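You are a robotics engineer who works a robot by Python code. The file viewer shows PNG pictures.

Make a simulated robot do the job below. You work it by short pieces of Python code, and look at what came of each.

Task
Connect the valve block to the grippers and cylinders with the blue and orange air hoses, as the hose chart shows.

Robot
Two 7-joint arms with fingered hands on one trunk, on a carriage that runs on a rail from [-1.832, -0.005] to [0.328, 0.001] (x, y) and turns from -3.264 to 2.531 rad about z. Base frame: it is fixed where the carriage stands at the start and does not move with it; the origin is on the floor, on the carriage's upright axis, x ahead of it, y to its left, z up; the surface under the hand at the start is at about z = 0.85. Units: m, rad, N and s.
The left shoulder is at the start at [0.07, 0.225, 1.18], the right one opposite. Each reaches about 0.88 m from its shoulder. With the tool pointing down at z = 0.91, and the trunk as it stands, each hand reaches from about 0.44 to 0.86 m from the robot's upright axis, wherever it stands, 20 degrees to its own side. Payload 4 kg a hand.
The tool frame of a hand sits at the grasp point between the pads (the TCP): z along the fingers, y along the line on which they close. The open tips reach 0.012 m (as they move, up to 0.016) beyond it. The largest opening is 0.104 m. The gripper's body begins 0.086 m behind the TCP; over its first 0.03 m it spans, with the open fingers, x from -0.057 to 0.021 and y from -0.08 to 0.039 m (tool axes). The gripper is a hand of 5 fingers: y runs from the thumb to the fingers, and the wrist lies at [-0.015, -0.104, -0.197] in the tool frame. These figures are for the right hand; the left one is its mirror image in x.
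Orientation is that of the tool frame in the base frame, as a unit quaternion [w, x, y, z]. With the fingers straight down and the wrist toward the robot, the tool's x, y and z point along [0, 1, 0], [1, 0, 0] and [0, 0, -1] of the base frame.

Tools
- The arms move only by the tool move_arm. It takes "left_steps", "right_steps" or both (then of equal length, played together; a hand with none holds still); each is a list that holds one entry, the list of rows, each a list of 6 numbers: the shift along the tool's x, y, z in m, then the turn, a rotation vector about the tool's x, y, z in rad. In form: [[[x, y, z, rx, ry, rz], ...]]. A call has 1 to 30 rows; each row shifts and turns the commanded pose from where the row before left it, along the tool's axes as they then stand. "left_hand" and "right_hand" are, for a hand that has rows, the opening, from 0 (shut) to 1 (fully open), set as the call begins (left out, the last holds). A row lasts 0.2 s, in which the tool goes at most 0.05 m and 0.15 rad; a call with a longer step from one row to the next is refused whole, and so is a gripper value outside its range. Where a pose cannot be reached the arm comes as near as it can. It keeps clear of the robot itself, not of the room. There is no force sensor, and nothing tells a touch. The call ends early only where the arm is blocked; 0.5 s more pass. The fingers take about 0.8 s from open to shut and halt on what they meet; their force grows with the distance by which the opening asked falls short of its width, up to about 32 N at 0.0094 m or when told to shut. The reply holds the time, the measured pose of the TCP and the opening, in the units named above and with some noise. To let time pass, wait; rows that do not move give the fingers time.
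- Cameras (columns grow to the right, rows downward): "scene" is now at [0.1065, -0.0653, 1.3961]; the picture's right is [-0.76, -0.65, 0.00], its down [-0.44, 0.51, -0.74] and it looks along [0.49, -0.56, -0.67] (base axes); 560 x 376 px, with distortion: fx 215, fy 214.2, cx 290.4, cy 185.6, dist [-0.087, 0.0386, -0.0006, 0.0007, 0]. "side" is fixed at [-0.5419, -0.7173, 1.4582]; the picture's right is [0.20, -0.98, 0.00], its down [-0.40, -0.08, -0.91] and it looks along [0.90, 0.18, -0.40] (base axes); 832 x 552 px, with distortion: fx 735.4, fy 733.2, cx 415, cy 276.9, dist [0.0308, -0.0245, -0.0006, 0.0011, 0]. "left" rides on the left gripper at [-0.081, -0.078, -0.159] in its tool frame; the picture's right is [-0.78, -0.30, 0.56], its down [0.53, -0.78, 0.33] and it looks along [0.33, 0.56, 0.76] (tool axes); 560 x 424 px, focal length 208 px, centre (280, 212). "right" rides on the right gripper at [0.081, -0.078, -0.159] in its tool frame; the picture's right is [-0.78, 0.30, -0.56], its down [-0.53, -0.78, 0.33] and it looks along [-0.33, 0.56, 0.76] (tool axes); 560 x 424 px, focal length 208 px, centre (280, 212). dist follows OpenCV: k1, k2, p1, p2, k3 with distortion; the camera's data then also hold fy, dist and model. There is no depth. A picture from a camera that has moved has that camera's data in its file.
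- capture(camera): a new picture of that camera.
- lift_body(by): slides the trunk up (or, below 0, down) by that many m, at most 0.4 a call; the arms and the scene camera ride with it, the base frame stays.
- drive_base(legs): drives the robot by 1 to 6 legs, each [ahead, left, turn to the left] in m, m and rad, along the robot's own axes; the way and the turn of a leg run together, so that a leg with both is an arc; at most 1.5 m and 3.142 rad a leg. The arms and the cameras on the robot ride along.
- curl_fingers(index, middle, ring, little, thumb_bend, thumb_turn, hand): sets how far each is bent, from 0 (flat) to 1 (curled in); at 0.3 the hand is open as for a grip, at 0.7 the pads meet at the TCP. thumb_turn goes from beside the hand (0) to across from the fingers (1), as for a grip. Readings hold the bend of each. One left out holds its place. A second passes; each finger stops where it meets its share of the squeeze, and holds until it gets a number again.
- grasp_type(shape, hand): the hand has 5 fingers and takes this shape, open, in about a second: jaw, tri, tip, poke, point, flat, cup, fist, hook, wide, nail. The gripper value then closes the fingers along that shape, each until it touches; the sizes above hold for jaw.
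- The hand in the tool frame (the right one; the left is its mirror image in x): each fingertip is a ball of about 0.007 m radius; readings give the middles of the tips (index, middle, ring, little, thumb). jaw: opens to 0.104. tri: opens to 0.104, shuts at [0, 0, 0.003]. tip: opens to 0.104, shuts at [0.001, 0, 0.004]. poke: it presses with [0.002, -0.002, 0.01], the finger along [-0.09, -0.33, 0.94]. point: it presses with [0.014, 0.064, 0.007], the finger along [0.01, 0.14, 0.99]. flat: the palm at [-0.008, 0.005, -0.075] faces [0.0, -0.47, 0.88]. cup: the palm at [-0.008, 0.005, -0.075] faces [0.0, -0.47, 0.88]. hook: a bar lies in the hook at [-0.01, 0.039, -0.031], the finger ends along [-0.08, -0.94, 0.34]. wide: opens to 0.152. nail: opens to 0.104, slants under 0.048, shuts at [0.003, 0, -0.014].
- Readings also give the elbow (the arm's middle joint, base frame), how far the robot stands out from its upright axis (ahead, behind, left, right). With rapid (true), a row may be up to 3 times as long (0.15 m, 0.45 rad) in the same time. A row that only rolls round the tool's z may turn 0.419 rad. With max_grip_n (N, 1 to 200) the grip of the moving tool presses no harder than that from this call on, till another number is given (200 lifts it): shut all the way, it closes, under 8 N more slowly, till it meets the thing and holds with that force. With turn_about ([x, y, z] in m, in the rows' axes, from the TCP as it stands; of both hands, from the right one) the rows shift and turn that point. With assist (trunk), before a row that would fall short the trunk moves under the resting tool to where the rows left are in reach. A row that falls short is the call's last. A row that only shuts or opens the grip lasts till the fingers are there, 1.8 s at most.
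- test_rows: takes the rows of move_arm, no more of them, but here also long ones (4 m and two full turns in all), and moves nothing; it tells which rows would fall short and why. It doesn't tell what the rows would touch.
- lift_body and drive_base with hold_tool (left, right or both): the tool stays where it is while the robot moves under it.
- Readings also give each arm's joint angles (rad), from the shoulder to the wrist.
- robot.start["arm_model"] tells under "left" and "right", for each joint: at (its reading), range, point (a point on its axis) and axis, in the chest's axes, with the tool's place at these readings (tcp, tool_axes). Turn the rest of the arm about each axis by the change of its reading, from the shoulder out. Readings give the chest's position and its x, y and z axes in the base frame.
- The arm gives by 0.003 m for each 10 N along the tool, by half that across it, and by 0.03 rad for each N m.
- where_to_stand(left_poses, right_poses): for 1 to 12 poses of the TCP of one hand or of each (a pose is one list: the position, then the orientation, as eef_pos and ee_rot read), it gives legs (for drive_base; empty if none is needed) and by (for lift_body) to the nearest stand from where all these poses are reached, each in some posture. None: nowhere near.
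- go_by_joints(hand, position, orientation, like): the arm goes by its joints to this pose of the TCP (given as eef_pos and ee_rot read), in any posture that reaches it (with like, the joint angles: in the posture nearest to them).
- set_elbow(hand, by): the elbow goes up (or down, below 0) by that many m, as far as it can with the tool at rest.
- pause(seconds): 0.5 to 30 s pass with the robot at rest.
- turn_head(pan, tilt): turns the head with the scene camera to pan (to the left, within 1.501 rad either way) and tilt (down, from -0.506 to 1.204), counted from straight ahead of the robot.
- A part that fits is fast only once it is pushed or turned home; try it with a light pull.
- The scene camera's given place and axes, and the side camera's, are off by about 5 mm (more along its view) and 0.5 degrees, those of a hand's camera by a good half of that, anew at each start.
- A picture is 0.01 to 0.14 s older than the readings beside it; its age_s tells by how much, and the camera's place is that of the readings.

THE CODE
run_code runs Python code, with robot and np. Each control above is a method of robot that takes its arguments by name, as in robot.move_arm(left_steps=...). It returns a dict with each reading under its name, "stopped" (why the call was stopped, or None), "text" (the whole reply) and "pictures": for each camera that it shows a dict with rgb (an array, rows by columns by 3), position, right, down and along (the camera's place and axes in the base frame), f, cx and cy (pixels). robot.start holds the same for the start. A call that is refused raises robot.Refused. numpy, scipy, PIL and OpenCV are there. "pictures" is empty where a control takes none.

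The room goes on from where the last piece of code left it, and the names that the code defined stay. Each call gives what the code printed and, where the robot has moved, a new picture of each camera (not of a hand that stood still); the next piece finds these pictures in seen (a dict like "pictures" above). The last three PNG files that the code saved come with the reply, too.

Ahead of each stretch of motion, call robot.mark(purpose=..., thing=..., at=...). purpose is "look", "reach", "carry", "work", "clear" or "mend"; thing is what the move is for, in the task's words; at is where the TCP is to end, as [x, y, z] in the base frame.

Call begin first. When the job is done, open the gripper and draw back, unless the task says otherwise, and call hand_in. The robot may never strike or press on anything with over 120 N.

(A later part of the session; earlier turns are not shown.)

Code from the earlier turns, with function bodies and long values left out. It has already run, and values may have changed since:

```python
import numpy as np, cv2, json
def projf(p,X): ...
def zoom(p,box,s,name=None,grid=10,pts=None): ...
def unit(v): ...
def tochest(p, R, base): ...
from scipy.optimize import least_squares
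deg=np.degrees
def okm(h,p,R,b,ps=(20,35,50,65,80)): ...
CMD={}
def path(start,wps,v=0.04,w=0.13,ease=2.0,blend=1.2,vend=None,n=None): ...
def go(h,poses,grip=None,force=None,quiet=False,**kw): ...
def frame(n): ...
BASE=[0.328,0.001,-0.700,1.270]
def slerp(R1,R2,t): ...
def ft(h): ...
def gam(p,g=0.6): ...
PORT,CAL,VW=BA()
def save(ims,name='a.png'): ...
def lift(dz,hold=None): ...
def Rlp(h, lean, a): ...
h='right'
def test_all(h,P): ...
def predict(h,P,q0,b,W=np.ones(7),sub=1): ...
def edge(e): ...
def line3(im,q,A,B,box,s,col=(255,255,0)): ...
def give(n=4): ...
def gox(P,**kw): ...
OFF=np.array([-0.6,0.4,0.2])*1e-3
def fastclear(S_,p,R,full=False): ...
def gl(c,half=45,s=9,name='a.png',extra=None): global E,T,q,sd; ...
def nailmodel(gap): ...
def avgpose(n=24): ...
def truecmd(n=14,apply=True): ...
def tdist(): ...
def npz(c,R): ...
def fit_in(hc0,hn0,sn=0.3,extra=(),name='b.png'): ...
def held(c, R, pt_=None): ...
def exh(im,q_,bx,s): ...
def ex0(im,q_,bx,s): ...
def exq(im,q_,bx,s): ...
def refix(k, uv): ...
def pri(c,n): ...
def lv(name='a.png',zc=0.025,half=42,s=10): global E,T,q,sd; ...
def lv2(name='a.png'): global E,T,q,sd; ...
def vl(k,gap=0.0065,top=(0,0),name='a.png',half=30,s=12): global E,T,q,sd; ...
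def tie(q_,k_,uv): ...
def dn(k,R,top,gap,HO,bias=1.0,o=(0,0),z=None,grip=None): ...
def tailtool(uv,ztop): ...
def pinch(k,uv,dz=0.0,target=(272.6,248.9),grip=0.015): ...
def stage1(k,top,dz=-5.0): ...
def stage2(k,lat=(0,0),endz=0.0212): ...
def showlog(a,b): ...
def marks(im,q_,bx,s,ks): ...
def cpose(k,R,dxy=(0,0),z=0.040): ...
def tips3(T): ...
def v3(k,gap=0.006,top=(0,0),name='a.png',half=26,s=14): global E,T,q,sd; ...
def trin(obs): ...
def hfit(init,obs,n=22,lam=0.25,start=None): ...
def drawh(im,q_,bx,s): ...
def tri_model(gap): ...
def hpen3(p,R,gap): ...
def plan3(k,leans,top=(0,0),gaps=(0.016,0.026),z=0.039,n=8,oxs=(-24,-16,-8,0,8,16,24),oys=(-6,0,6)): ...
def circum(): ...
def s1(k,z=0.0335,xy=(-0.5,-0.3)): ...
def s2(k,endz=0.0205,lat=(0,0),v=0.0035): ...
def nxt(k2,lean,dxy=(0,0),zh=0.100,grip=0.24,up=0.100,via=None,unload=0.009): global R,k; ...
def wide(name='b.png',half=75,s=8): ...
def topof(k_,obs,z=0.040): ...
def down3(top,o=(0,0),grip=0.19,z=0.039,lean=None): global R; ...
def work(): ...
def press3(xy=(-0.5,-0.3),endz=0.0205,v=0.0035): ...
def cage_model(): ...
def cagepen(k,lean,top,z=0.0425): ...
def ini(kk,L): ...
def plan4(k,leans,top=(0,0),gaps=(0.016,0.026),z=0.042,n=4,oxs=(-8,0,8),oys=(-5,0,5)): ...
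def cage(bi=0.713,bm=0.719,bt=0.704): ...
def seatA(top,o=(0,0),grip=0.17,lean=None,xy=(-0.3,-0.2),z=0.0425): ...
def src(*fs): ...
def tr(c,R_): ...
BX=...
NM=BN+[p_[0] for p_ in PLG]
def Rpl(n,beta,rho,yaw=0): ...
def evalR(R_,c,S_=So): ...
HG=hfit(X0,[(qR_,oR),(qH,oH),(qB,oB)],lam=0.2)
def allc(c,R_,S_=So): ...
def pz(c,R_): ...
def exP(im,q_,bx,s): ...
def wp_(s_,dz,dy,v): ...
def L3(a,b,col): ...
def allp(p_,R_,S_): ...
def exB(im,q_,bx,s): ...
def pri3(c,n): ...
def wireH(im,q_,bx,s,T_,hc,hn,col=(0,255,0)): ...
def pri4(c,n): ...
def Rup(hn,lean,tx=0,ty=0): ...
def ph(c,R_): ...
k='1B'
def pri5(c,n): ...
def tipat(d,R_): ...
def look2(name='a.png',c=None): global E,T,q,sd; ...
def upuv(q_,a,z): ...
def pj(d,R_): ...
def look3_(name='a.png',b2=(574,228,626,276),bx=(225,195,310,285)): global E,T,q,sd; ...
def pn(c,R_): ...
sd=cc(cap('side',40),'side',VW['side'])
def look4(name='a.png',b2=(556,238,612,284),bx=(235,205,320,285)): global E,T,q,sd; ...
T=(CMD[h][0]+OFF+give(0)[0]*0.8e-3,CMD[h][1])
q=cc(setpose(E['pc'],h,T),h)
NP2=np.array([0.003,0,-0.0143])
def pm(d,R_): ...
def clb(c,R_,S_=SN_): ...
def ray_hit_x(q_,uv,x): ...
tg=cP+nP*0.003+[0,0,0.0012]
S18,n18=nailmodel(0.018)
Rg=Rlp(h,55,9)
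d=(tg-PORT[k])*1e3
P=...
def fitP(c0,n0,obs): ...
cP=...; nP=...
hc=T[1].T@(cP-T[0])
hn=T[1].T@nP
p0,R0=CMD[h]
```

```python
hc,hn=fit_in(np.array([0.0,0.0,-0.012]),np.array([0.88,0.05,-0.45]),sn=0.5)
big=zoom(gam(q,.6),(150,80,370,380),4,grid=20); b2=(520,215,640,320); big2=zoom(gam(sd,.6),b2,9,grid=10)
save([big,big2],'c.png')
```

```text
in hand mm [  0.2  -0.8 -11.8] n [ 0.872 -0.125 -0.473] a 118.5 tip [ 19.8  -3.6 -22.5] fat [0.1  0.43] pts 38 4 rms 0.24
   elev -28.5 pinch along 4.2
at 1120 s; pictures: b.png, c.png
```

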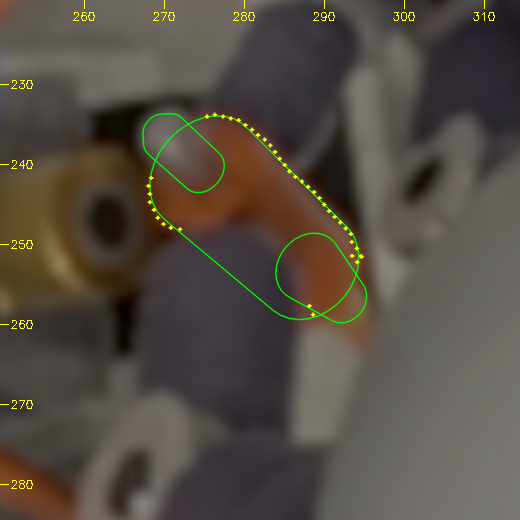

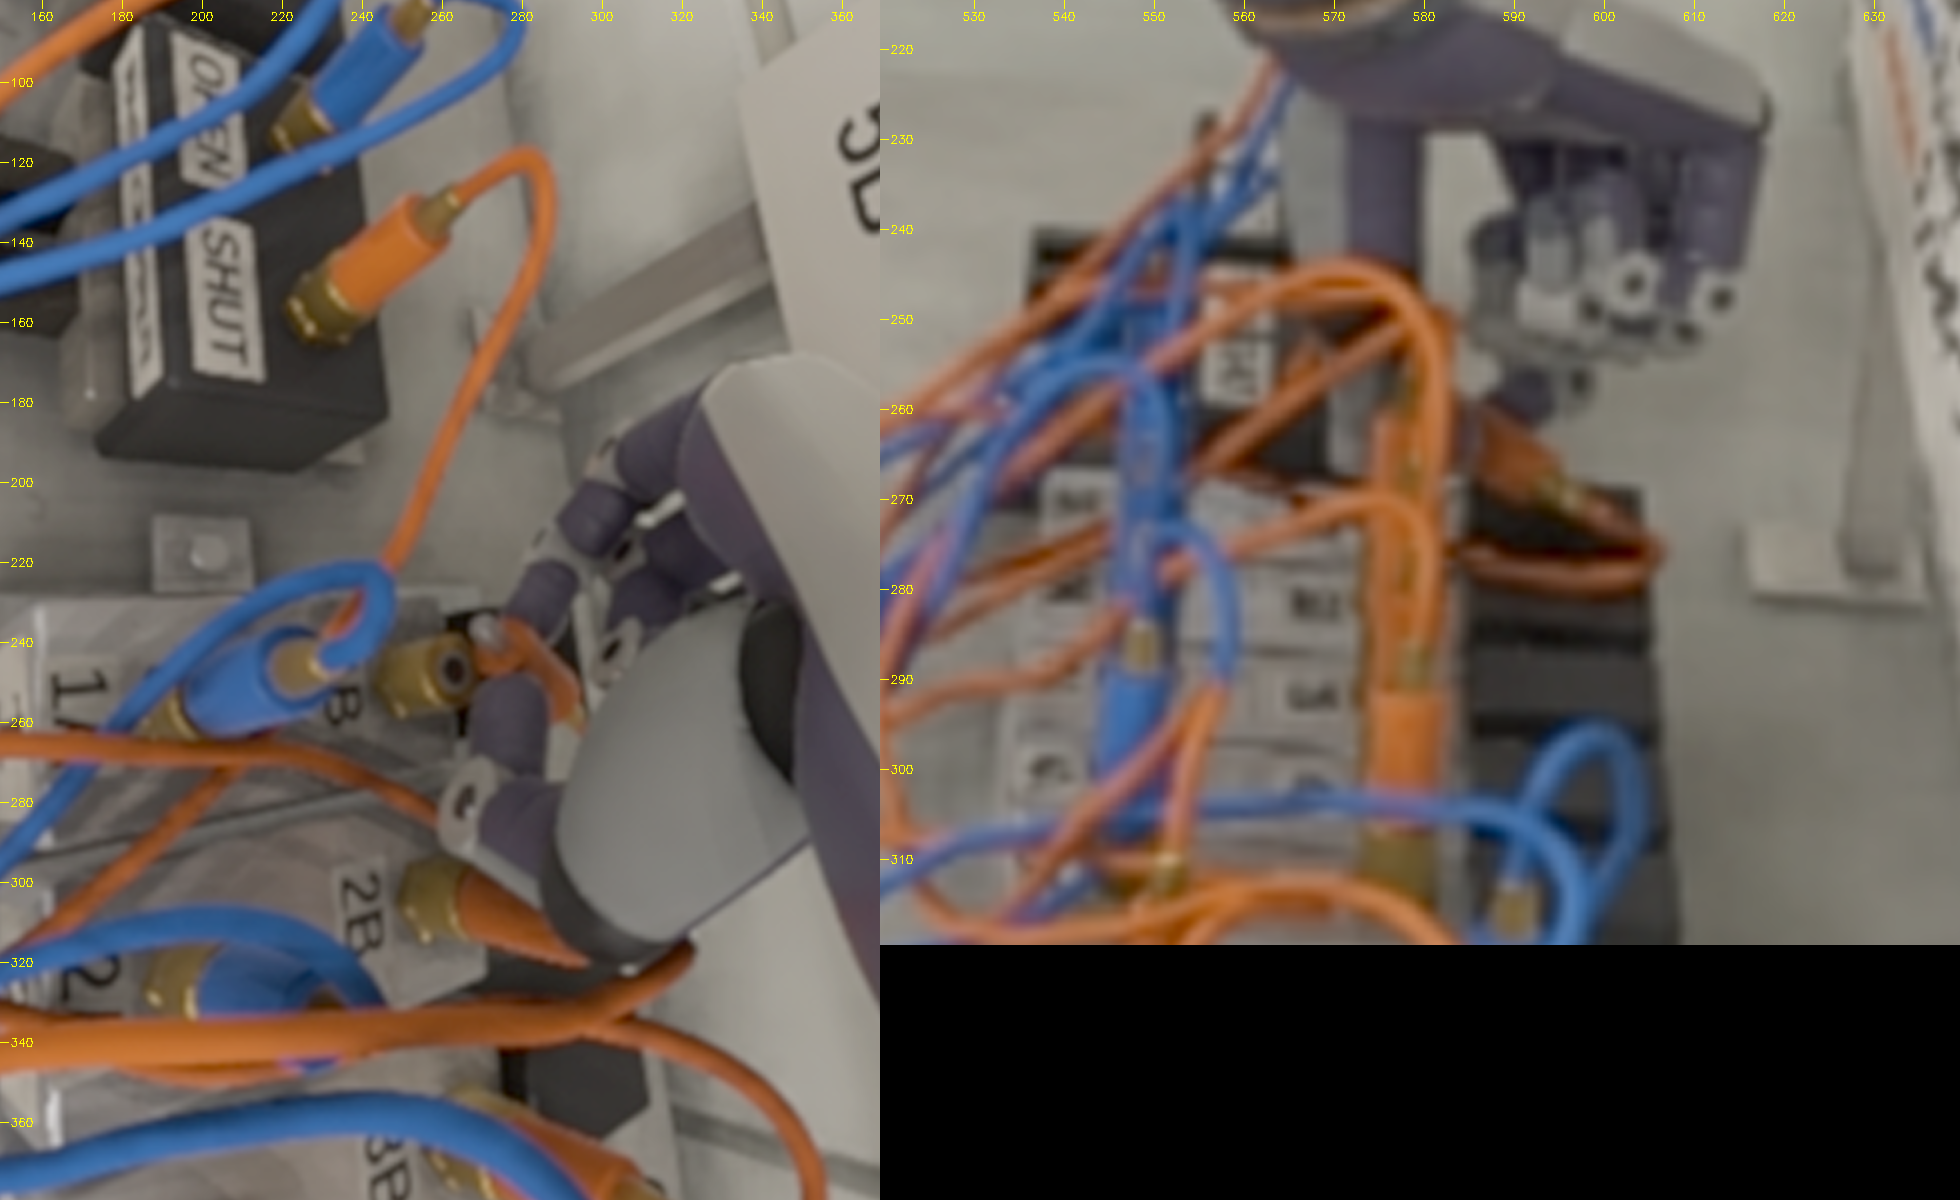

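```python
names=n18; S8,_=nailmodel(0.010)
def pq(c,R_): return (np.array(c,float)-R_@NP2-OFF-np.array([0.0003,-0.0003,0.001]),R_)
def plugclr(p_,R_):
    X=np.array([hc+hn*s_ for s_ in (-0.0225,-0.0125,0,0.0125,0.0225)]); r_=np.array([0.003,0.00575,0.00575,0.00575,0.002])
    out,idx=fastclear(np.c_[X,r_],p_+OFF,R_,True); o=int(np.argmin(out)); return round(float(out[o])*1e3,1),NM[o]
print(BASE, HG.round(3).tolist()[::4])
for c in ((0.835,-0.805),(0.832,-0.812),(0.828,-0.808)):
  for L in (25,35,45,55):
    print(c,L,[(a,clb((c[0],c[1],0.8575),Rlp(h,L,a),S18)[:2],okm(h,*pq((c[0],c[1],0.8575),Rlp(h,L,a)),BASE)) for a in (-15,-10,-5,5)])
```

```text
[0.328, 0.001, np.float64(0.23542385401623006), 1.2489999999999997] [[0.842, -0.753, 0.953], [0.843, -0.755, 0.965], [0.836, -0.755, 0.975], [0.826, -0.759, 0.969], [0.819, -0.758, 0.958], [0.81, -0.758, 0.95], [0.801, -0.754, 0.942], [0.791, -0.753, 0.934], [0.782, -0.747, 0.926], [0.772, -0.742, 0.92], [0.764, -0.734, 0.914], [0.754, -0.726, 0.91], [0.744, -0.719, 0.908], [0.735, -0.71, 0.906], [0.726, -0.701, 0.905]]
(0.835, -0.805) 25 [(-15, (-2.0, 'G2'), 5), (-10, (-2.2, 'G2'), 5), (-5, (-2.5, 'G2'), 5), (5, (-6.9, 'G2'), 5)]
(0.835, -0.805) 35 [(-15, (3.3, '2B'), 0), (-10, (3.9, 'G2'), 5), (-5, (3.7, 'G2'), 5), (5, (-0.6, 'G2'), 5)]
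(0.835, -0.805) 45 [(-15, (6.4, '2B'), 0), (-10, (9.8, 'V'), 0), (-5, (9.8, 'G2'), 0), (5, (5.4, 'G2'), 5)]
(0.835, -0.805) 55 [(-15, (2.3, 'chart'), 0), (-10, (4.0, 'chart'), 0), (-5, (6.2, 'chart'), 0), (5, (9.1, 'chart'), 5)]
(0.832, -0.812) 25 [(-15, (2.0, 'leg'), 5), (-10, (0.8, 'leg'), 5), (-5, (-0.1, 'leg'), 5), (5, (-2.6, 'G2'), 5)]
(0.832, -0.812) 35 [(-15, (0.0, 'leg'), 0), (-10, (0.8, 'leg'), 0), (-5, (2.0, 'leg'), 5), (5, (4.6, 'G2'), 5)]
(0.832, -0.812) 45 [(-15, (3.9, 'leg'), 0), (-10, (5.5, 'leg'), 0), (-5, (5.9, 'chart'), 0), (5, (6.9, 'chart'), 5)]
(0.832, -0.812) 55 [(-15, (-3.2, 'chart'), 0), (-10, (-0.6, 'chart'), 0), (-5, (0.5, 'chart'), 0), (5, (4.9, 'chart'), 0)]
(0.828, -0.808) 25 [(-15, (1.5, '2B'), 5), (-10, (2.6, 'Vs'), 5), (-5, (3.7, 'Vs'), 5), (5, (0.1, 'G2'), 5)]
(0.828, -0.808) 35 [(-15, (-0.1, '2B'), 5), (-10, (5.7, 'leg'), 5), (-5, (6.4, 'leg'), 5), (5, (6.3, 'G2'), 5)]
(0.828, -0.808) 45 [(-15, (3.3, 'Vb'), 0), (-10, (4.6, 'Vb'), 0), (-5, (6.0, 'Vb'), 0), (5, (7.8, 'Vb'), 5)]
(0.828, -0.808) 55 [(-15, (-0.1, 'chart'), 0), (-10, (1.7, 'Vb'), 0), (-5, (2.8, 'Vb'), 0), (5, (3.9, 'Vb'), 5)]
at 1120 s; pictures: none, as the robot has not moved
```

```python
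c=(0.833,-0.805,0.857)
for cz in (1.249,1.22,1.19,1.16,1.13):
    b=list(BASE); b[3]=cz
    print(cz,[(L,a,okm(h,*pq(c,Rlp(h,L,a)),b)) for L in (35,45,55,62) for a in (-12,-6)])
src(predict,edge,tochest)
```

```text
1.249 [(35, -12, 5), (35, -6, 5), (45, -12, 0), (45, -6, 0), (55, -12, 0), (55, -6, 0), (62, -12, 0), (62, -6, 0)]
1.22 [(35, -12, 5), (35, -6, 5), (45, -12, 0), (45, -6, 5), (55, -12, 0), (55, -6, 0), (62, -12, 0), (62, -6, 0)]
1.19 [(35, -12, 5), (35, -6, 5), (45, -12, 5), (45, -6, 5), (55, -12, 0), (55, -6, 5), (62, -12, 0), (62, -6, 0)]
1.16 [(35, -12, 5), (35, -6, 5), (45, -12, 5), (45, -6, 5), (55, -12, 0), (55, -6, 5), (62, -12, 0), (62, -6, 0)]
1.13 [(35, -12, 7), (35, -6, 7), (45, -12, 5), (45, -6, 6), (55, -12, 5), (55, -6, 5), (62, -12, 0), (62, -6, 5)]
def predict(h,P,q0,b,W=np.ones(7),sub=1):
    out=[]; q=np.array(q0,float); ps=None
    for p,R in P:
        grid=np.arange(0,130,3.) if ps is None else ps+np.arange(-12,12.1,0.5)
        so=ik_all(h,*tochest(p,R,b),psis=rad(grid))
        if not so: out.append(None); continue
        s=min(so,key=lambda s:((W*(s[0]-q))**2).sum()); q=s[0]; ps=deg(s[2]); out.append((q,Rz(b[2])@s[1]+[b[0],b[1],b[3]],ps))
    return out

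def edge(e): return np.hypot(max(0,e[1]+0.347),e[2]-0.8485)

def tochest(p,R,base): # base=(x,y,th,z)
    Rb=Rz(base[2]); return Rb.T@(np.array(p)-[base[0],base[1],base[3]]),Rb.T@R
at 1120 s; pictures: none, as the robot has not moved
```

```python
def hgc(p_,R_,S_):
    X=S_[:,:3]@R_.T+p_+OFF; d=np.linalg.norm(X[:,None]-HG[None],axis=2).min(1)-S_[:,3]-0.002; return round(d.min()*1e3,1),names[d.argmin()]
cur=CMD[h][0]+CMD[h][1]@NP2+OFF; print(cur)
W=[pq(cur+[0.002,-0.001,0.010],Rlp(h,52,9))+(0.008,),pq((0.79,-0.795,0.938),Rlp(h,38,8))+(0.012,),pq((0.828,-0.804,0.934),Rlp(h,20,4))+(0.012,),pq((0.832,-0.806,0.932),Rlp(h,42,4))+(0.012,)]
P=path(CMD[h],W,w=0.10,ease=1.5)
for p_,R_ in P: print((p_+R_@NP2+OFF).round(3),clb(p_+R_@NP2+OFF,R_,S8),plugclr(p_,R_),hgc(p_,R_,S8))
print(test_all(h,P)[:200])
p_,R_=P[-1]
for dz in (0.015,0.03,0.045,0.06,0.07): print(dz,clb(p_+R_@NP2+OFF-[0,0,dz],R_,S8),plugclr(p_-[0,0,dz],R_),hgc(p_-[0,0,dz],R_,S8))
```

```text
[ 0.7586 -0.7785  0.9237]
[ 0.759 -0.779  0.926] (1.0, '2B', 'thumb') (3.2, '1B') (np.float64(25.3), 'index')
[ 0.762 -0.78   0.932] (5.1, '2B', 'thumb') (9.3, '1B') (np.float64(29.2), 'index')
[ 0.771 -0.785  0.934] (8.9, '1B', 'thumb') (14.4, 'Vs') (np.float64(27.9), 'thumb')
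[ 0.781 -0.79   0.936] (10.6, '1B', 'thumb') (15.8, 'Vs') (np.float64(23.4), 'thumb')
[ 0.792 -0.795  0.936] (13.0, '1B', 'thumb') (16.5, 'Vs') (np.float64(16.6), 'thumb')
[ 0.803 -0.798  0.936] (14.1, 'chart', 'little') (18.9, 'Vs') (np.float64(10.3), 'thumb')
[ 0.814 -0.8    0.934] (13.0, 'chart', 'ring') (24.8, 'Vs') (np.float64(5.3), 'thumb')
[ 0.824 -0.803  0.933] (11.4, 'chart', 'index') (30.8, 'G2b') (np.float64(1.1), 'thumb')
[ 0.829 -0.804  0.933] (9.6, 'chart', 'ring') (31.3, 'G2b') (np.float64(2.4), 'thumb')
[ 0.83  -0.805  0.932] (6.6, 'chart', 'little') (30.4, 'G2b') (np.float64(4.7), 'thumb')
[ 0.831 -0.805  0.932] (3.2, 'chart', 'little') (29.7, 'G2b') (np.float64(7.3), 'thumb')
[ 0.831 -0.806  0.931] (0.5, 'chart', 'little') (29.2, 'G2b') (np.float64(9.7), 'thumb')
[ 0.832 -0.806  0.931] (-0.4, 'chart', 'little') (29.1, 'G2b') (np.float64(10.6), 'thumb')
every row is in reach
right fingertips at the last pose, as now bent (base frame): [[0.84, -0.814, 0.93], [0.824, -0.81, 0.974], [0.809, -0.818, 0.982], [0.802, -0.825, 0.988], [0.824, -0.797, 0.933]]
0.015 (-0.4, 'chart', 'little') (29.1, 'G2b') (np.float64(6.8), 'thumb')
0.03 (-0.4, 'chart', 'little') (21.7, 'G2') (np.float64(4.5), 'thumb')
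0.045 (-0.4, 'chart', 'little') (19.4, 'G2') (np.float64(2.0), 'thumb')
0.06 (3.4, 'chart', 'palm') (8.0, 'table') (np.float64(-1.5), 'palm')
0.07 (7.1, 'G2', 'thumb') (-2.0, 'table') (np.float64(-4.4), 'palm')
at 1120 s; pictures: scene, side
```

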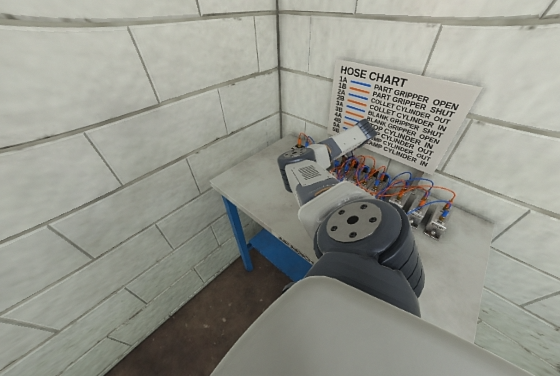

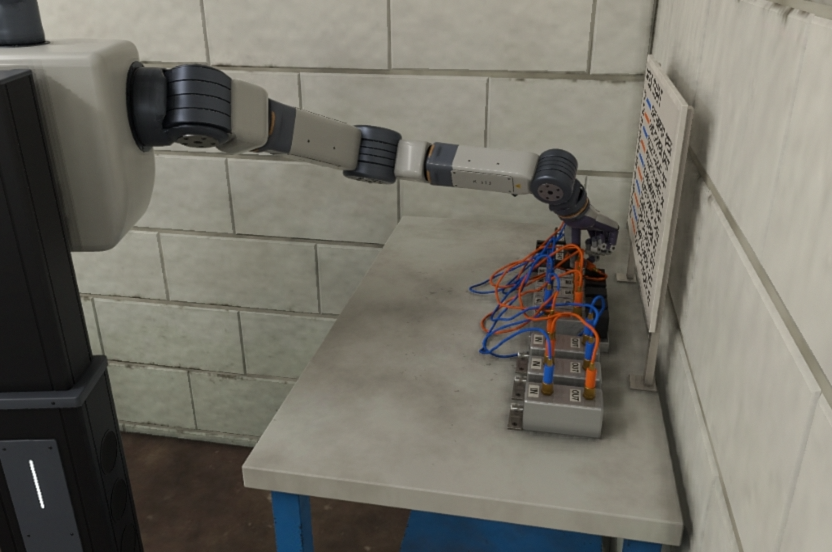

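```python
W=[pq(cur+[0.002,-0.001,0.010],Rlp(h,52,9))+(0.008,),pq((0.79,-0.795,0.938),Rlp(h,38,8))+(0.012,),pq((0.826,-0.805,0.934),Rlp(h,24,3))+(0.012,)]
P=path(CMD[h],W,w=0.10,ease=1.5)
p_,R_=P[-1]
for dz in (0,0.015,0.03,0.045,0.06): print(dz,clb(p_+R_@NP2+OFF-[0,0,dz],R_,S8),plugclr(p_-[0,0,dz],R_),hgc(p_-[0,0,dz],R_,S8))
robot.mark(purpose='mend',thing='orange hose plug for 1B: lay it flat on the bench for a proper grip',at=[0.832,-0.806,0.86])
gox(P); ft(h); print(tdist())
gl(CMD[h][0]+CMD[h][1]@hc,half=110,s=4)
```

```text
0 (8.9, 'chart', 'ring') (32.2, 'G2b') (np.float64(3.4), 'thumb')
0.015 (9.3, 'chart', 'little') (31.0, 'Vs') (np.float64(-0.4), 'thumb')
0.03 (7.0, 'G2', 'thumb') (24.6, 'G2') (np.float64(-2.7), 'thumb')
0.045 (3.8, 'G2', 'thumb') (19.7, 'Vb') (np.float64(-3.6), 'thumb')
0.06 (2.8, 'G2', 'thumb') (9.6, 'table') (np.float64(-6.0), 'thumb')
t=1122.2 right at [ 0.8232 -0.807   0.92  ] meas-cmd [ 0.3206 -0.3771  1.3234] [-0.2   0.12  0.13] fk-cmd [ 0.  -1.4 -0.7] gap 0.0073 q [1.108, 0.791, 1.696, 0.813, -1.052, -0.866, -0.326] elbow [0.7044, -0.4036, 1.1463] chest z 1.2476
 tips idx [  3.6  10.2 -13.1] mid [ -9.5  -1.8 -58.7] thumb [  2.4 -13.2 -16. ] bend [0.74, 1.0, 1.0, 1.0, 0.5, 1.0]
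23.6
 tips [[0.8303, -0.8138, 0.9319], [0.8199, -0.7928, 0.9348]] give [ 0.8 -1.3  0.1]
at 1122 s; pictures: scene, right, side, a.png
```

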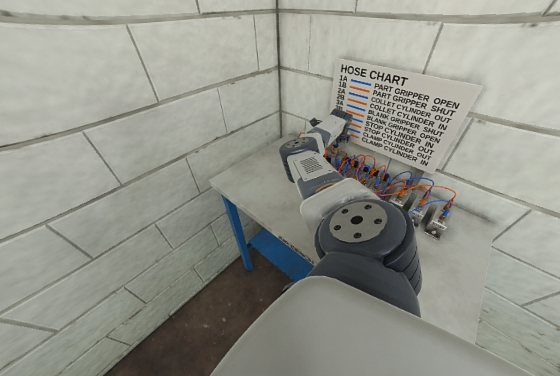

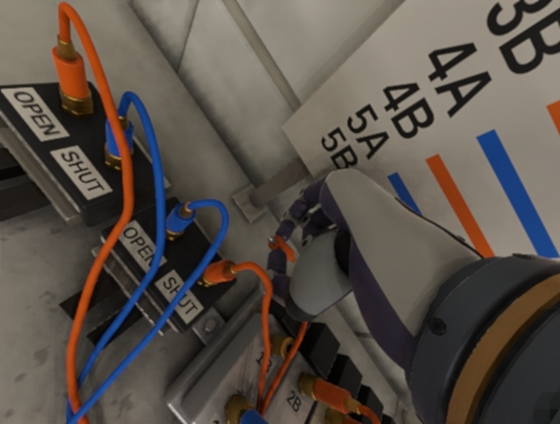

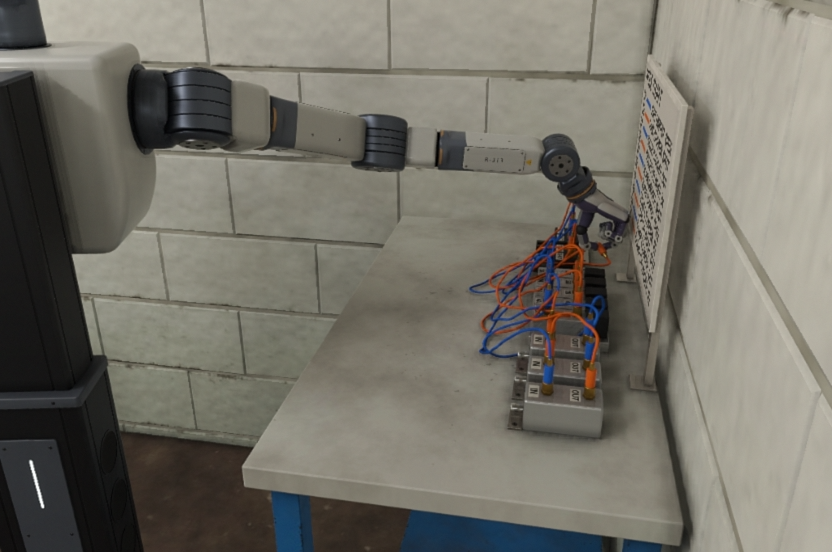

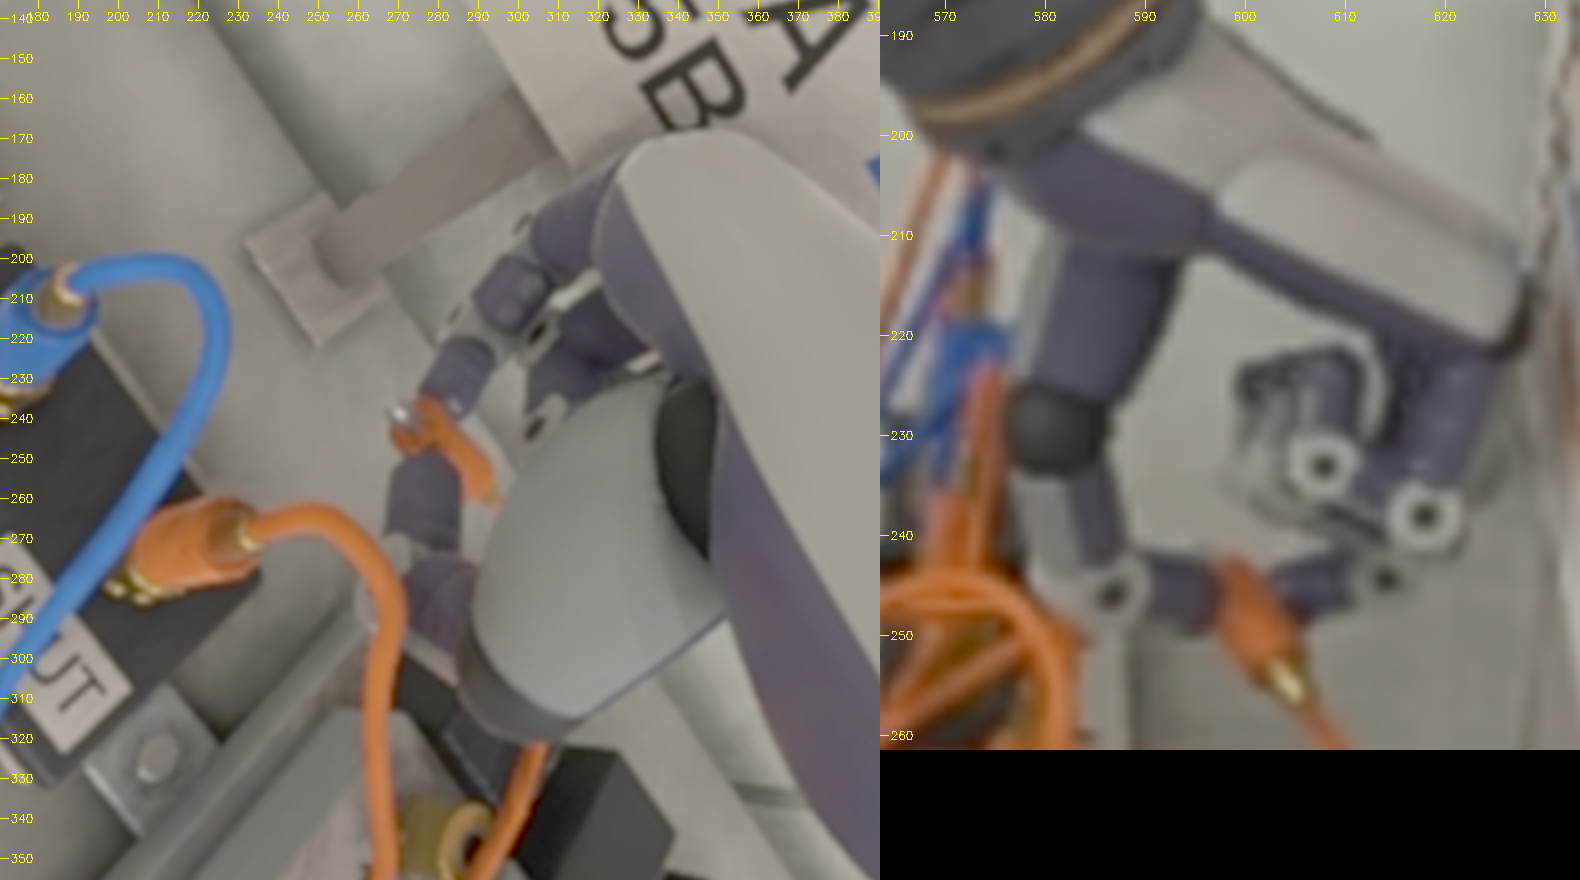

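```python
hc,hn=fit_in(hc,hn,sn=0.3)
b2=(560,225,640,295); im=zoom(gam(sd,.6),b2,14,grid=10)
def boxw(im,q_,b,bx,s,col=(0,255,0)):
    x0,x1,y0,y1,z0,z1=b
    C=[np.array(v) for v in ((x0,y0,z1),(x1,y0,z1),(x1,y1,z1),(x0,y1,z1))]
    for i in range(4): line3(im,q_,C[i],C[(i+1)%4],bx,s,col)
    for v in C: line3(im,q_,v,np.r_[v[:2],z0],bx,s,col)
boxw(im,sd,BX[2],b2,14)
bx=(240,290,370,424); i2=zoom(gam(q,.55),bx,7,grid=10); boxw(i2,q,BX[2],bx,7)
save([im,i2],'c.png')
```

```text
in hand mm [  0.1  -1.6 -11.4] n [ 0.904 -0.062 -0.423] a 115.1 tip [ 20.5  -3.  -20.9] fat [-0.37 -0.08] pts 38 5 rms 0.28
   elev -25.1 pinch along 3.9
at 1122 s; pictures: b.png
```

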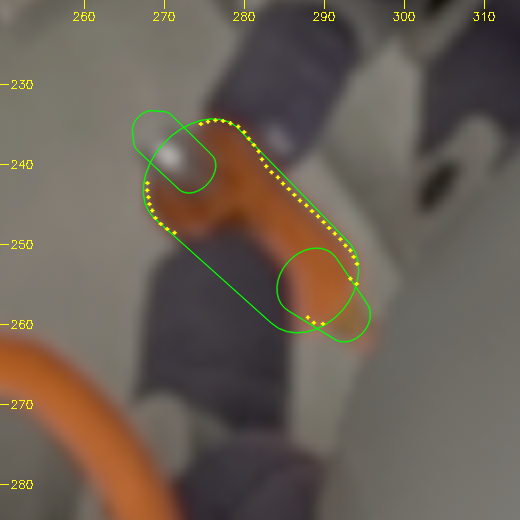

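View /workdir/runs/start0/c.png

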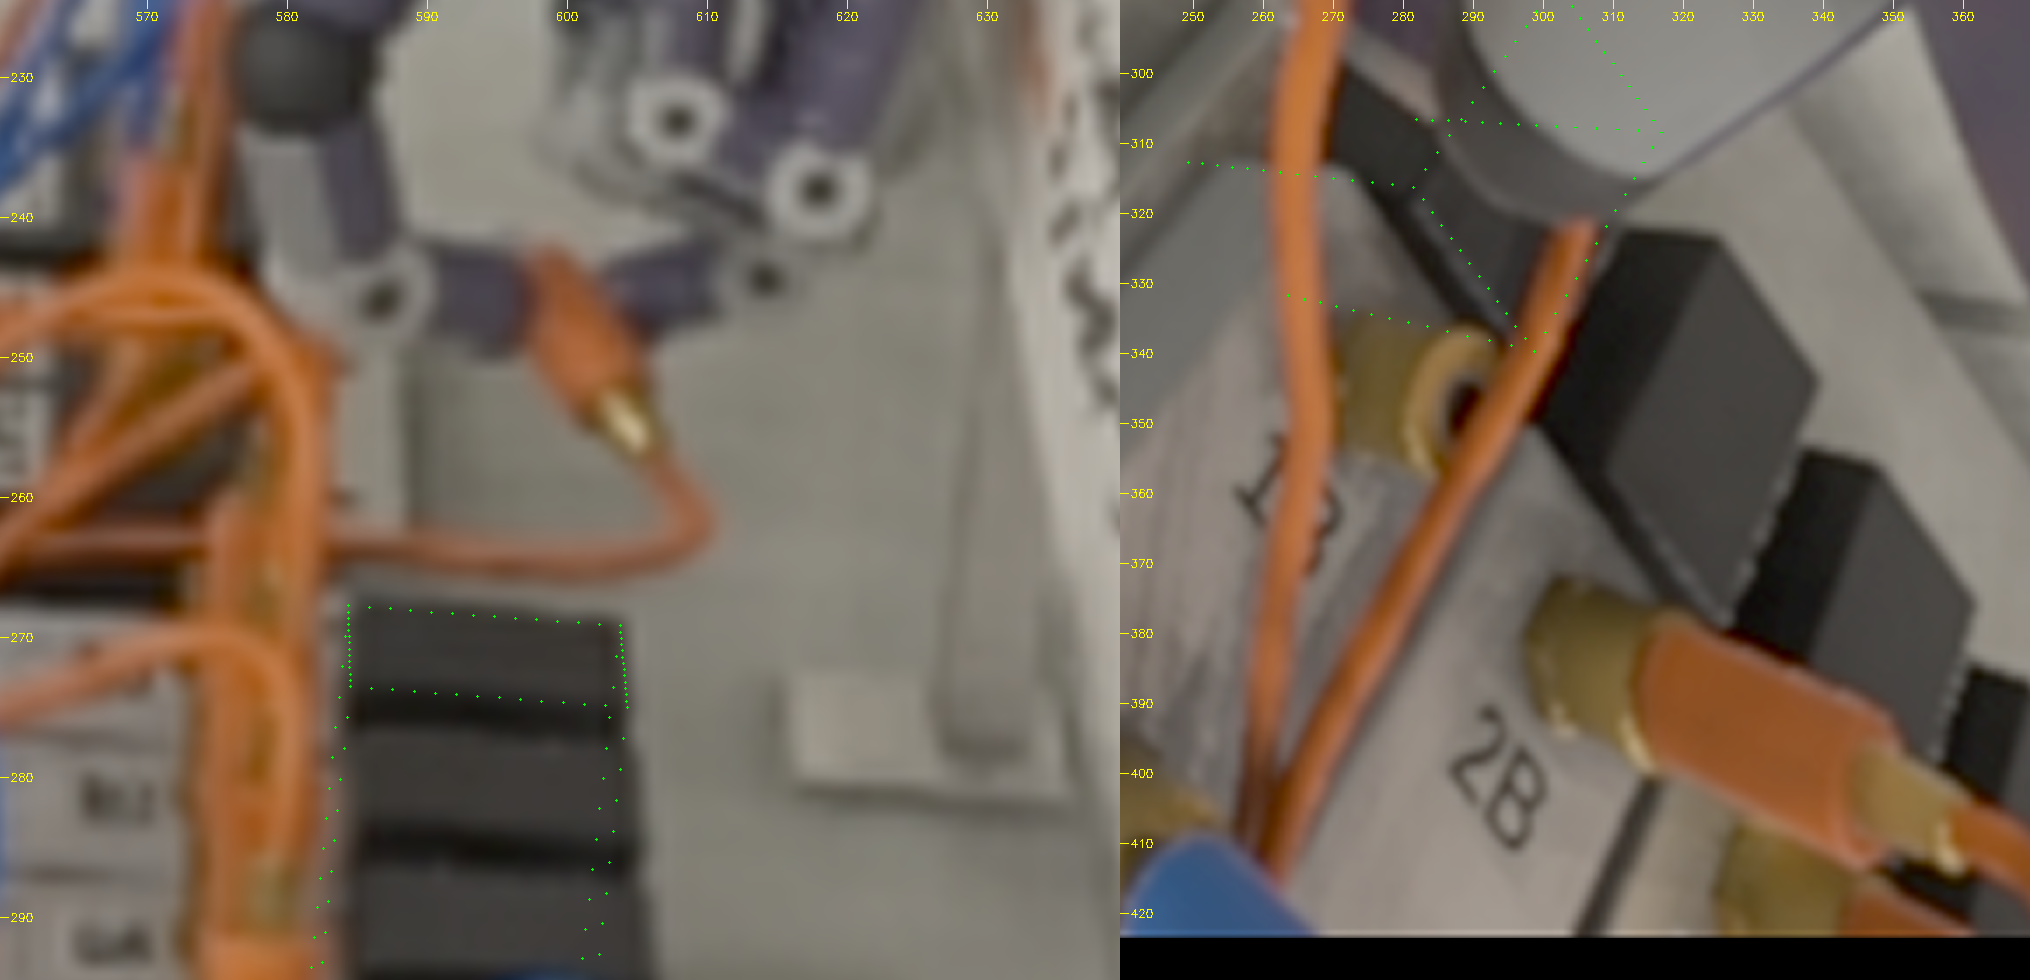

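```python
for c,L,a in (((0.829,-0.803),33,3),((0.831,-0.803),35,3),((0.83,-0.805),31,3),((0.832,-0.801),38,5),((0.83,-0.80),38,3)):
    R_=Rlp(h,L,a); print(c,L,a,[(z,)+clb((c[0],c[1],z),R_,S8)[:2] for z in (0.934,0.92,0.905,0.89,0.872,0.86)])
```

```text
(0.829, -0.803) 33 3 [(0.934, 5.8, 'chart'), (0.92, 5.8, 'chart'), (0.905, 5.8, 'chart'), (0.89, 5.6, 'G2'), (0.872, 4.4, 'G2'), (0.86, 4.0, 'G2')]
(0.831, -0.803) 35 3 [(0.934, 4.7, 'chart'), (0.92, 4.7, 'chart'), (0.905, 4.7, 'chart'), (0.89, 4.7, 'chart'), (0.872, 3.7, 'G2'), (0.86, 3.2, 'G2')]
(0.83, -0.805) 31 3 [(0.934, 4.9, 'chart'), (0.92, 4.9, 'chart'), (0.905, 4.9, 'chart'), (0.89, 4.7, 'G2'), (0.872, 3.0, 'G2'), (0.86, 2.1, 'G2')]
(0.832, -0.801) 38 5 [(0.934, 6.9, 'chart'), (0.92, 6.9, 'chart'), (0.905, 6.9, 'chart'), (0.89, 4.5, 'G2'), (0.872, 3.1, 'G2'), (0.86, 2.6, 'G2')]
(0.83, -0.8) 38 3 [(0.934, 6.2, 'chart'), (0.92, 6.2, 'chart'), (0.905, 6.2, 'chart'), (0.89, 6.2, 'G2'), (0.872, 5.4, 'G2'), (0.86, 5.4, 'G2')]
at 1122 s; pictures: none, as the robot has not moved
```

```python
P=path(CMD[h],[pq((0.830,-0.800,0.931),Rlp(h,38,3))],v=0.008,w=0.10,ease=1)
gox(P,quiet=True)
lift(-0.062)
truecmd()
print(tdist(),give(0)[0].round(1)); ft(h)
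gl(CMD[h][0]+CMD[h][1]@hc,half=55,s=8)
```

```text
chest [0.3291, 0.0011, 1.1895] [0.328, 0.001, np.float64(0.23542385401623006), 1.1869999999999996]
70 resid 0.00032 true-CMD [ 0.23 -0.44  0.69] [-0.01 -0.07  0.06]
23.6 [ 0.6 -1.3 -0.5]
 tips idx [  3.6  10.2 -13.1] mid [ -9.5  -1.8 -58.7] thumb [  2.4 -13.2 -16. ] bend [0.74, 1.0, 1.0, 1.0, 0.5, 1.0]
 tips [[0.8366, -0.8078, 0.867], [0.8214, -0.7901, 0.8699]] give [ 0.6 -1.3 -0.5]
at 1125 s; pictures: scene, right, left, side, a.png
```

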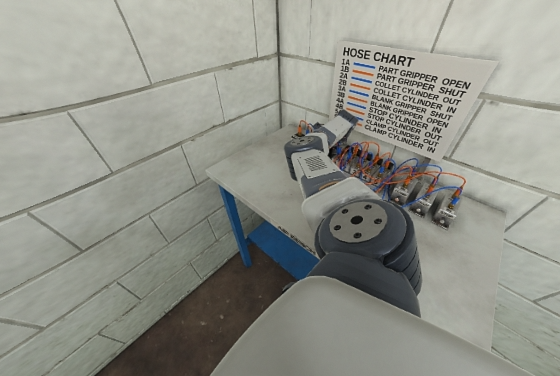

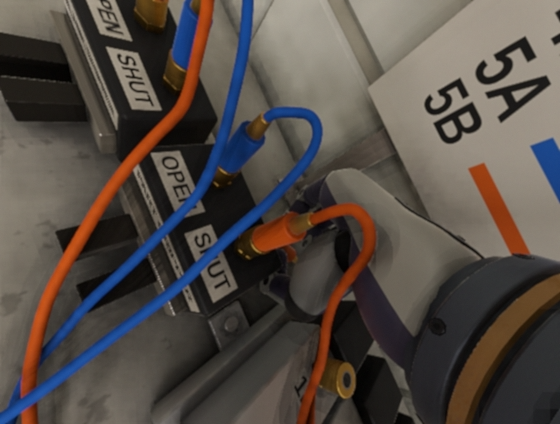

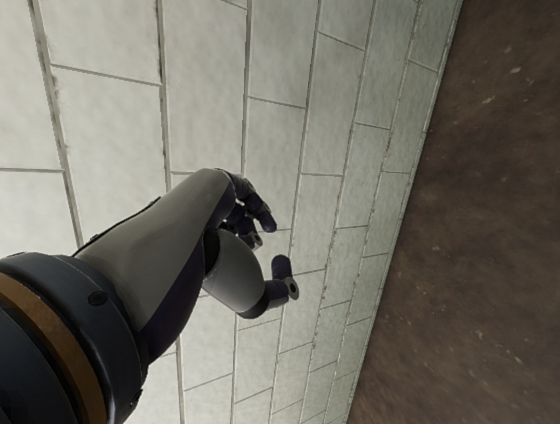

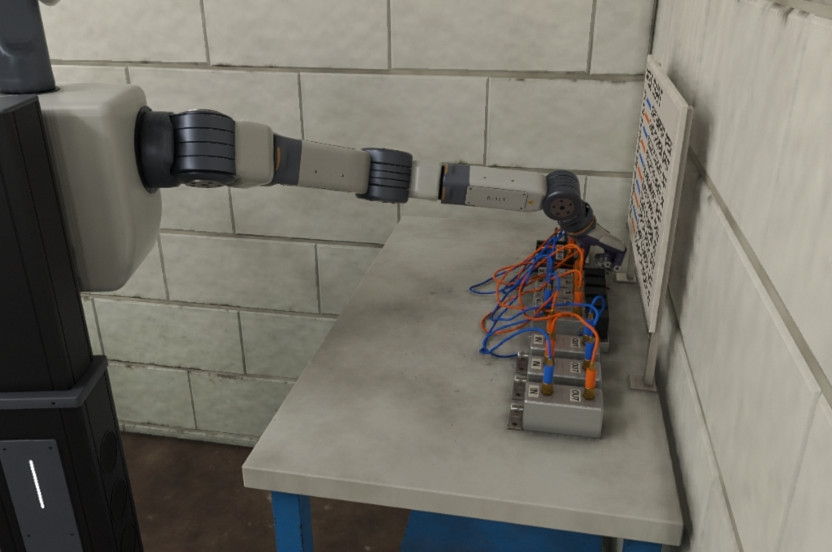

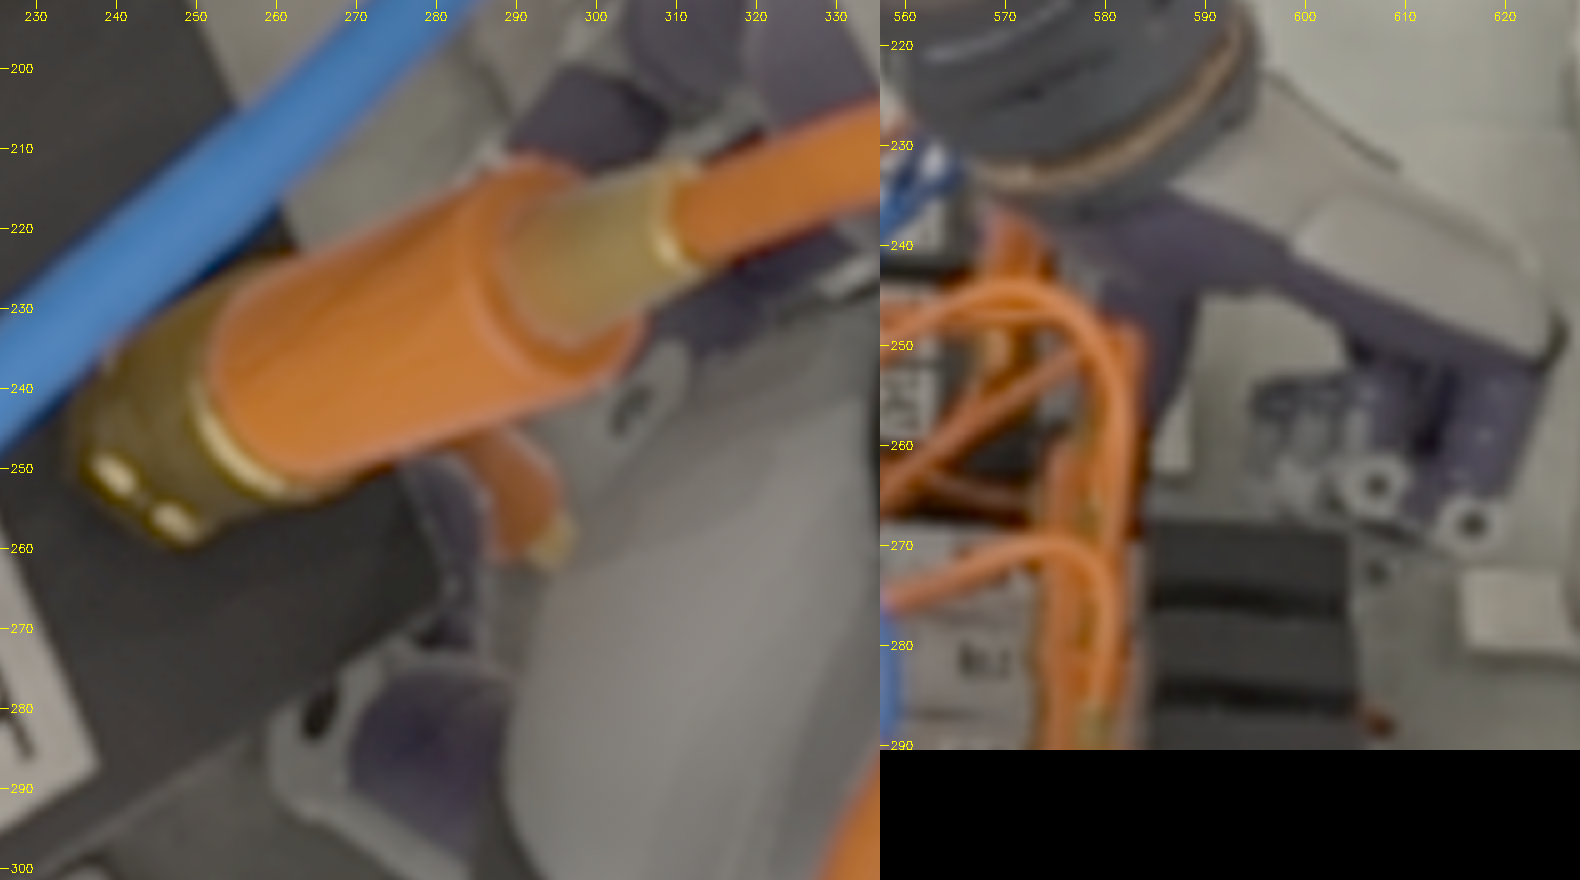

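```python
CAM=np.array([0.081,-0.078,-0.159])
def los(c,R_):
    p_=np.array(c)-R_@NP2; cam=p_+R_@CAM; out=[]
    n_=R_[:,0].copy(); n_[2]=0; n_=unit(n_)
    for s_ in (0.0125,0,-0.0125):
        X=np.array([c[0],c[1],0.8545])+n_*s_; L_=X+np.linspace(0.08,0.8,40)[:,None]*(cam-X)
        o,_=fastclear(np.c_[L_,np.zeros(40)],np.zeros(3),np.eye(3),True); o[NM.index('table')]=1; out.append((round(o.min()*1e3,1),NM[o.argmin()]))
    return out
b=list(BASE)
for c in ((0.83,-0.80),(0.826,-0.806),(0.83,-0.808),(0.834,-0.806)):
    for L,a in ((38,3),(40,-10),(45,-10),(50,-8),(55,-6)):
        R_=Rlp(h,L,a); cc_=(c[0],c[1],0.857); print(c,L,a,clb(cc_,R_,S18)[:2],okm(h,*pq(cc_,R_),b),[(float(a_),b_) for a_,b_ in los(cc_,R_)])
bx=(230,250,390,424); save([zoom(gam(q,.5),bx,6,grid=10),zoom(gam(sd,.6),(560,240,630,310),14,grid=10)],'c.png')
```

```text
Traceback (most recent call last):
  File "code688", line 13, in <module>
    R_=Rlp(h,L,a); cc_=(c[0],c[1],0.857); print(c,L,a,clb(cc_,R_,S18)[:2],okm(h,*pq(cc_,R_),b),[(float(a_),b_) for a_,b_ in los(cc_,R_)])
                                                                                                                            ~~~^^^^^^^^
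  File "code688", line 8, in los
    o,_=fastclear(np.c_[L_,np.zeros(40)],np.zeros(3),np.eye(3),True); o[NM.index('table')]=1; out.append((round(o.min()*1e3,1),NM[o.argmin()]))
                                                                                                                ^^^^^
AttributeError: 'list' object has no attribute 'min'
at 1125 s; pictures: none, as the robot has not moved
```

```python
def los(c,R_):
    p_=np.array(c)-R_@NP2; cam=p_+R_@CAM; out=[]
    n_=R_[:,0].copy(); n_[2]=0; n_=unit(n_)
    for s_ in (0.0125,0,-0.0125):
        X=np.array([c[0],c[1],0.8545])+n_*s_; L_=X+np.linspace(0.08,0.8,40)[:,None]*(cam-X)
        o,_=fastclear(np.c_[L_,np.zeros(40)],np.zeros(3),np.eye(3),True); o=np.array(o); o[NM.index('table')]=1; out.append((round(o.min()*1e3,1),NM[o.argmin()]))
    return out
for c in ((0.83,-0.80),(0.826,-0.806),(0.83,-0.808),(0.834,-0.806)):
    for L,a in ((38,3),(40,-10),(45,-10),(50,-8),(55,-6)):
        R_=Rlp(h,L,a); cc_=(c[0],c[1],0.857); print(c,L,a,clb(cc_,R_,S18)[:2],okm(h,*pq(cc_,R_),b),[(float(a_),b_) for a_,b_ in los(cc_,R_)])
bx=(230,250,390,424); save([zoom(gam(q,.5),bx,6,grid=10),zoom(gam(sd,.6),(560,240,630,310),14,grid=10)],'c.png')
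```

```text
(0.83, -0.8) 38 3 (6.3, 'G2') 5 [(0.0, 'G2'), (0.0, 'G2'), (1.0, 'G2')]
(0.83, -0.8) 40 -10 (5.8, 'V') 5 [(0.0, 'G2'), (4.0, 'G2'), (9.1, 'G2')]
(0.83, -0.8) 45 -10 (4.0, 'V') 5 [(0.0, 'G2'), (4.4, 'G2'), (10.4, 'G2')]
(0.83, -0.8) 50 -8 (3.9, 'V') 5 [(0.0, 'G2'), (3.6, 'G2'), (10.4, 'G2')]
(0.83, -0.8) 55 -6 (3.8, 'V') 5 [(0.0, 'G2'), (2.9, 'G2'), (10.5, 'G2')]
(0.826, -0.806) 38 3 (8.6, 'Vb') 5 [(0.0, 'G2'), (1.0, 'G2b'), (5.1, 'G2b')]
(0.826, -0.806) 40 -10 (2.5, 'V') 5 [(4.3, 'G2'), (9.2, 'G2'), (15.1, 'G2')]
(0.826, -0.806) 45 -10 (2.0, 'V') 5 [(4.1, 'G2'), (9.7, 'G2'), (16.8, 'G2')]
(0.826, -0.806) 50 -8 (1.6, 'Vb') 5 [(2.8, 'G2'), (9.2, 'G2'), (16.8, 'G2')]
(0.826, -0.806) 55 -6 (0.6, 'Vb') 5 [(1.6, 'G2'), (9.0, 'G2'), (16.9, 'G2')]
(0.83, -0.808) 38 3 (7.6, 'G2') 5 [(0.0, 'G2'), (0.0, 'G2b'), (0.7, 'G2b')]
(0.83, -0.808) 40 -10 (6.7, 'V') 5 [(6.2, 'G2'), (11.0, 'G2'), (15.8, 'G2')]
(0.83, -0.808) 45 -10 (6.2, 'Vb') 5 [(5.9, 'G2'), (11.3, 'G2'), (17.0, 'G2')]
(0.83, -0.808) 50 -8 (5.1, 'Vb') 5 [(4.7, 'G2'), (10.5, 'G2'), (16.7, 'G2')]
(0.83, -0.808) 55 -6 (3.6, 'chart') 5 [(3.6, 'G2'), (9.7, 'G2'), (16.5, 'G2')]
(0.834, -0.806) 38 3 (3.7, 'G2') 5 [(0.0, 'G2'), (0.0, 'G2b'), (0.0, 'G2b')]
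(0.834, -0.806) 40 -10 (8.4, 'G2') 5 [(2.8, 'G2b'), (7.9, 'G2b'), (12.2, 'G2b')]
(0.834, -0.806) 45 -10 (9.0, 'V') 5 [(4.1, 'G2'), (9.5, 'G2'), (14.7, 'G2')]
(0.834, -0.806) 50 -8 (7.7, 'chart') 5 [(2.8, 'G2'), (8.7, 'G2'), (14.3, 'G2')]
(0.834, -0.806) 55 -6 (5.3, 'chart') 5 [(1.6, 'G2'), (7.9, 'G2'), (13.9, 'G2')]
at 1125 s; pictures: c.png
```

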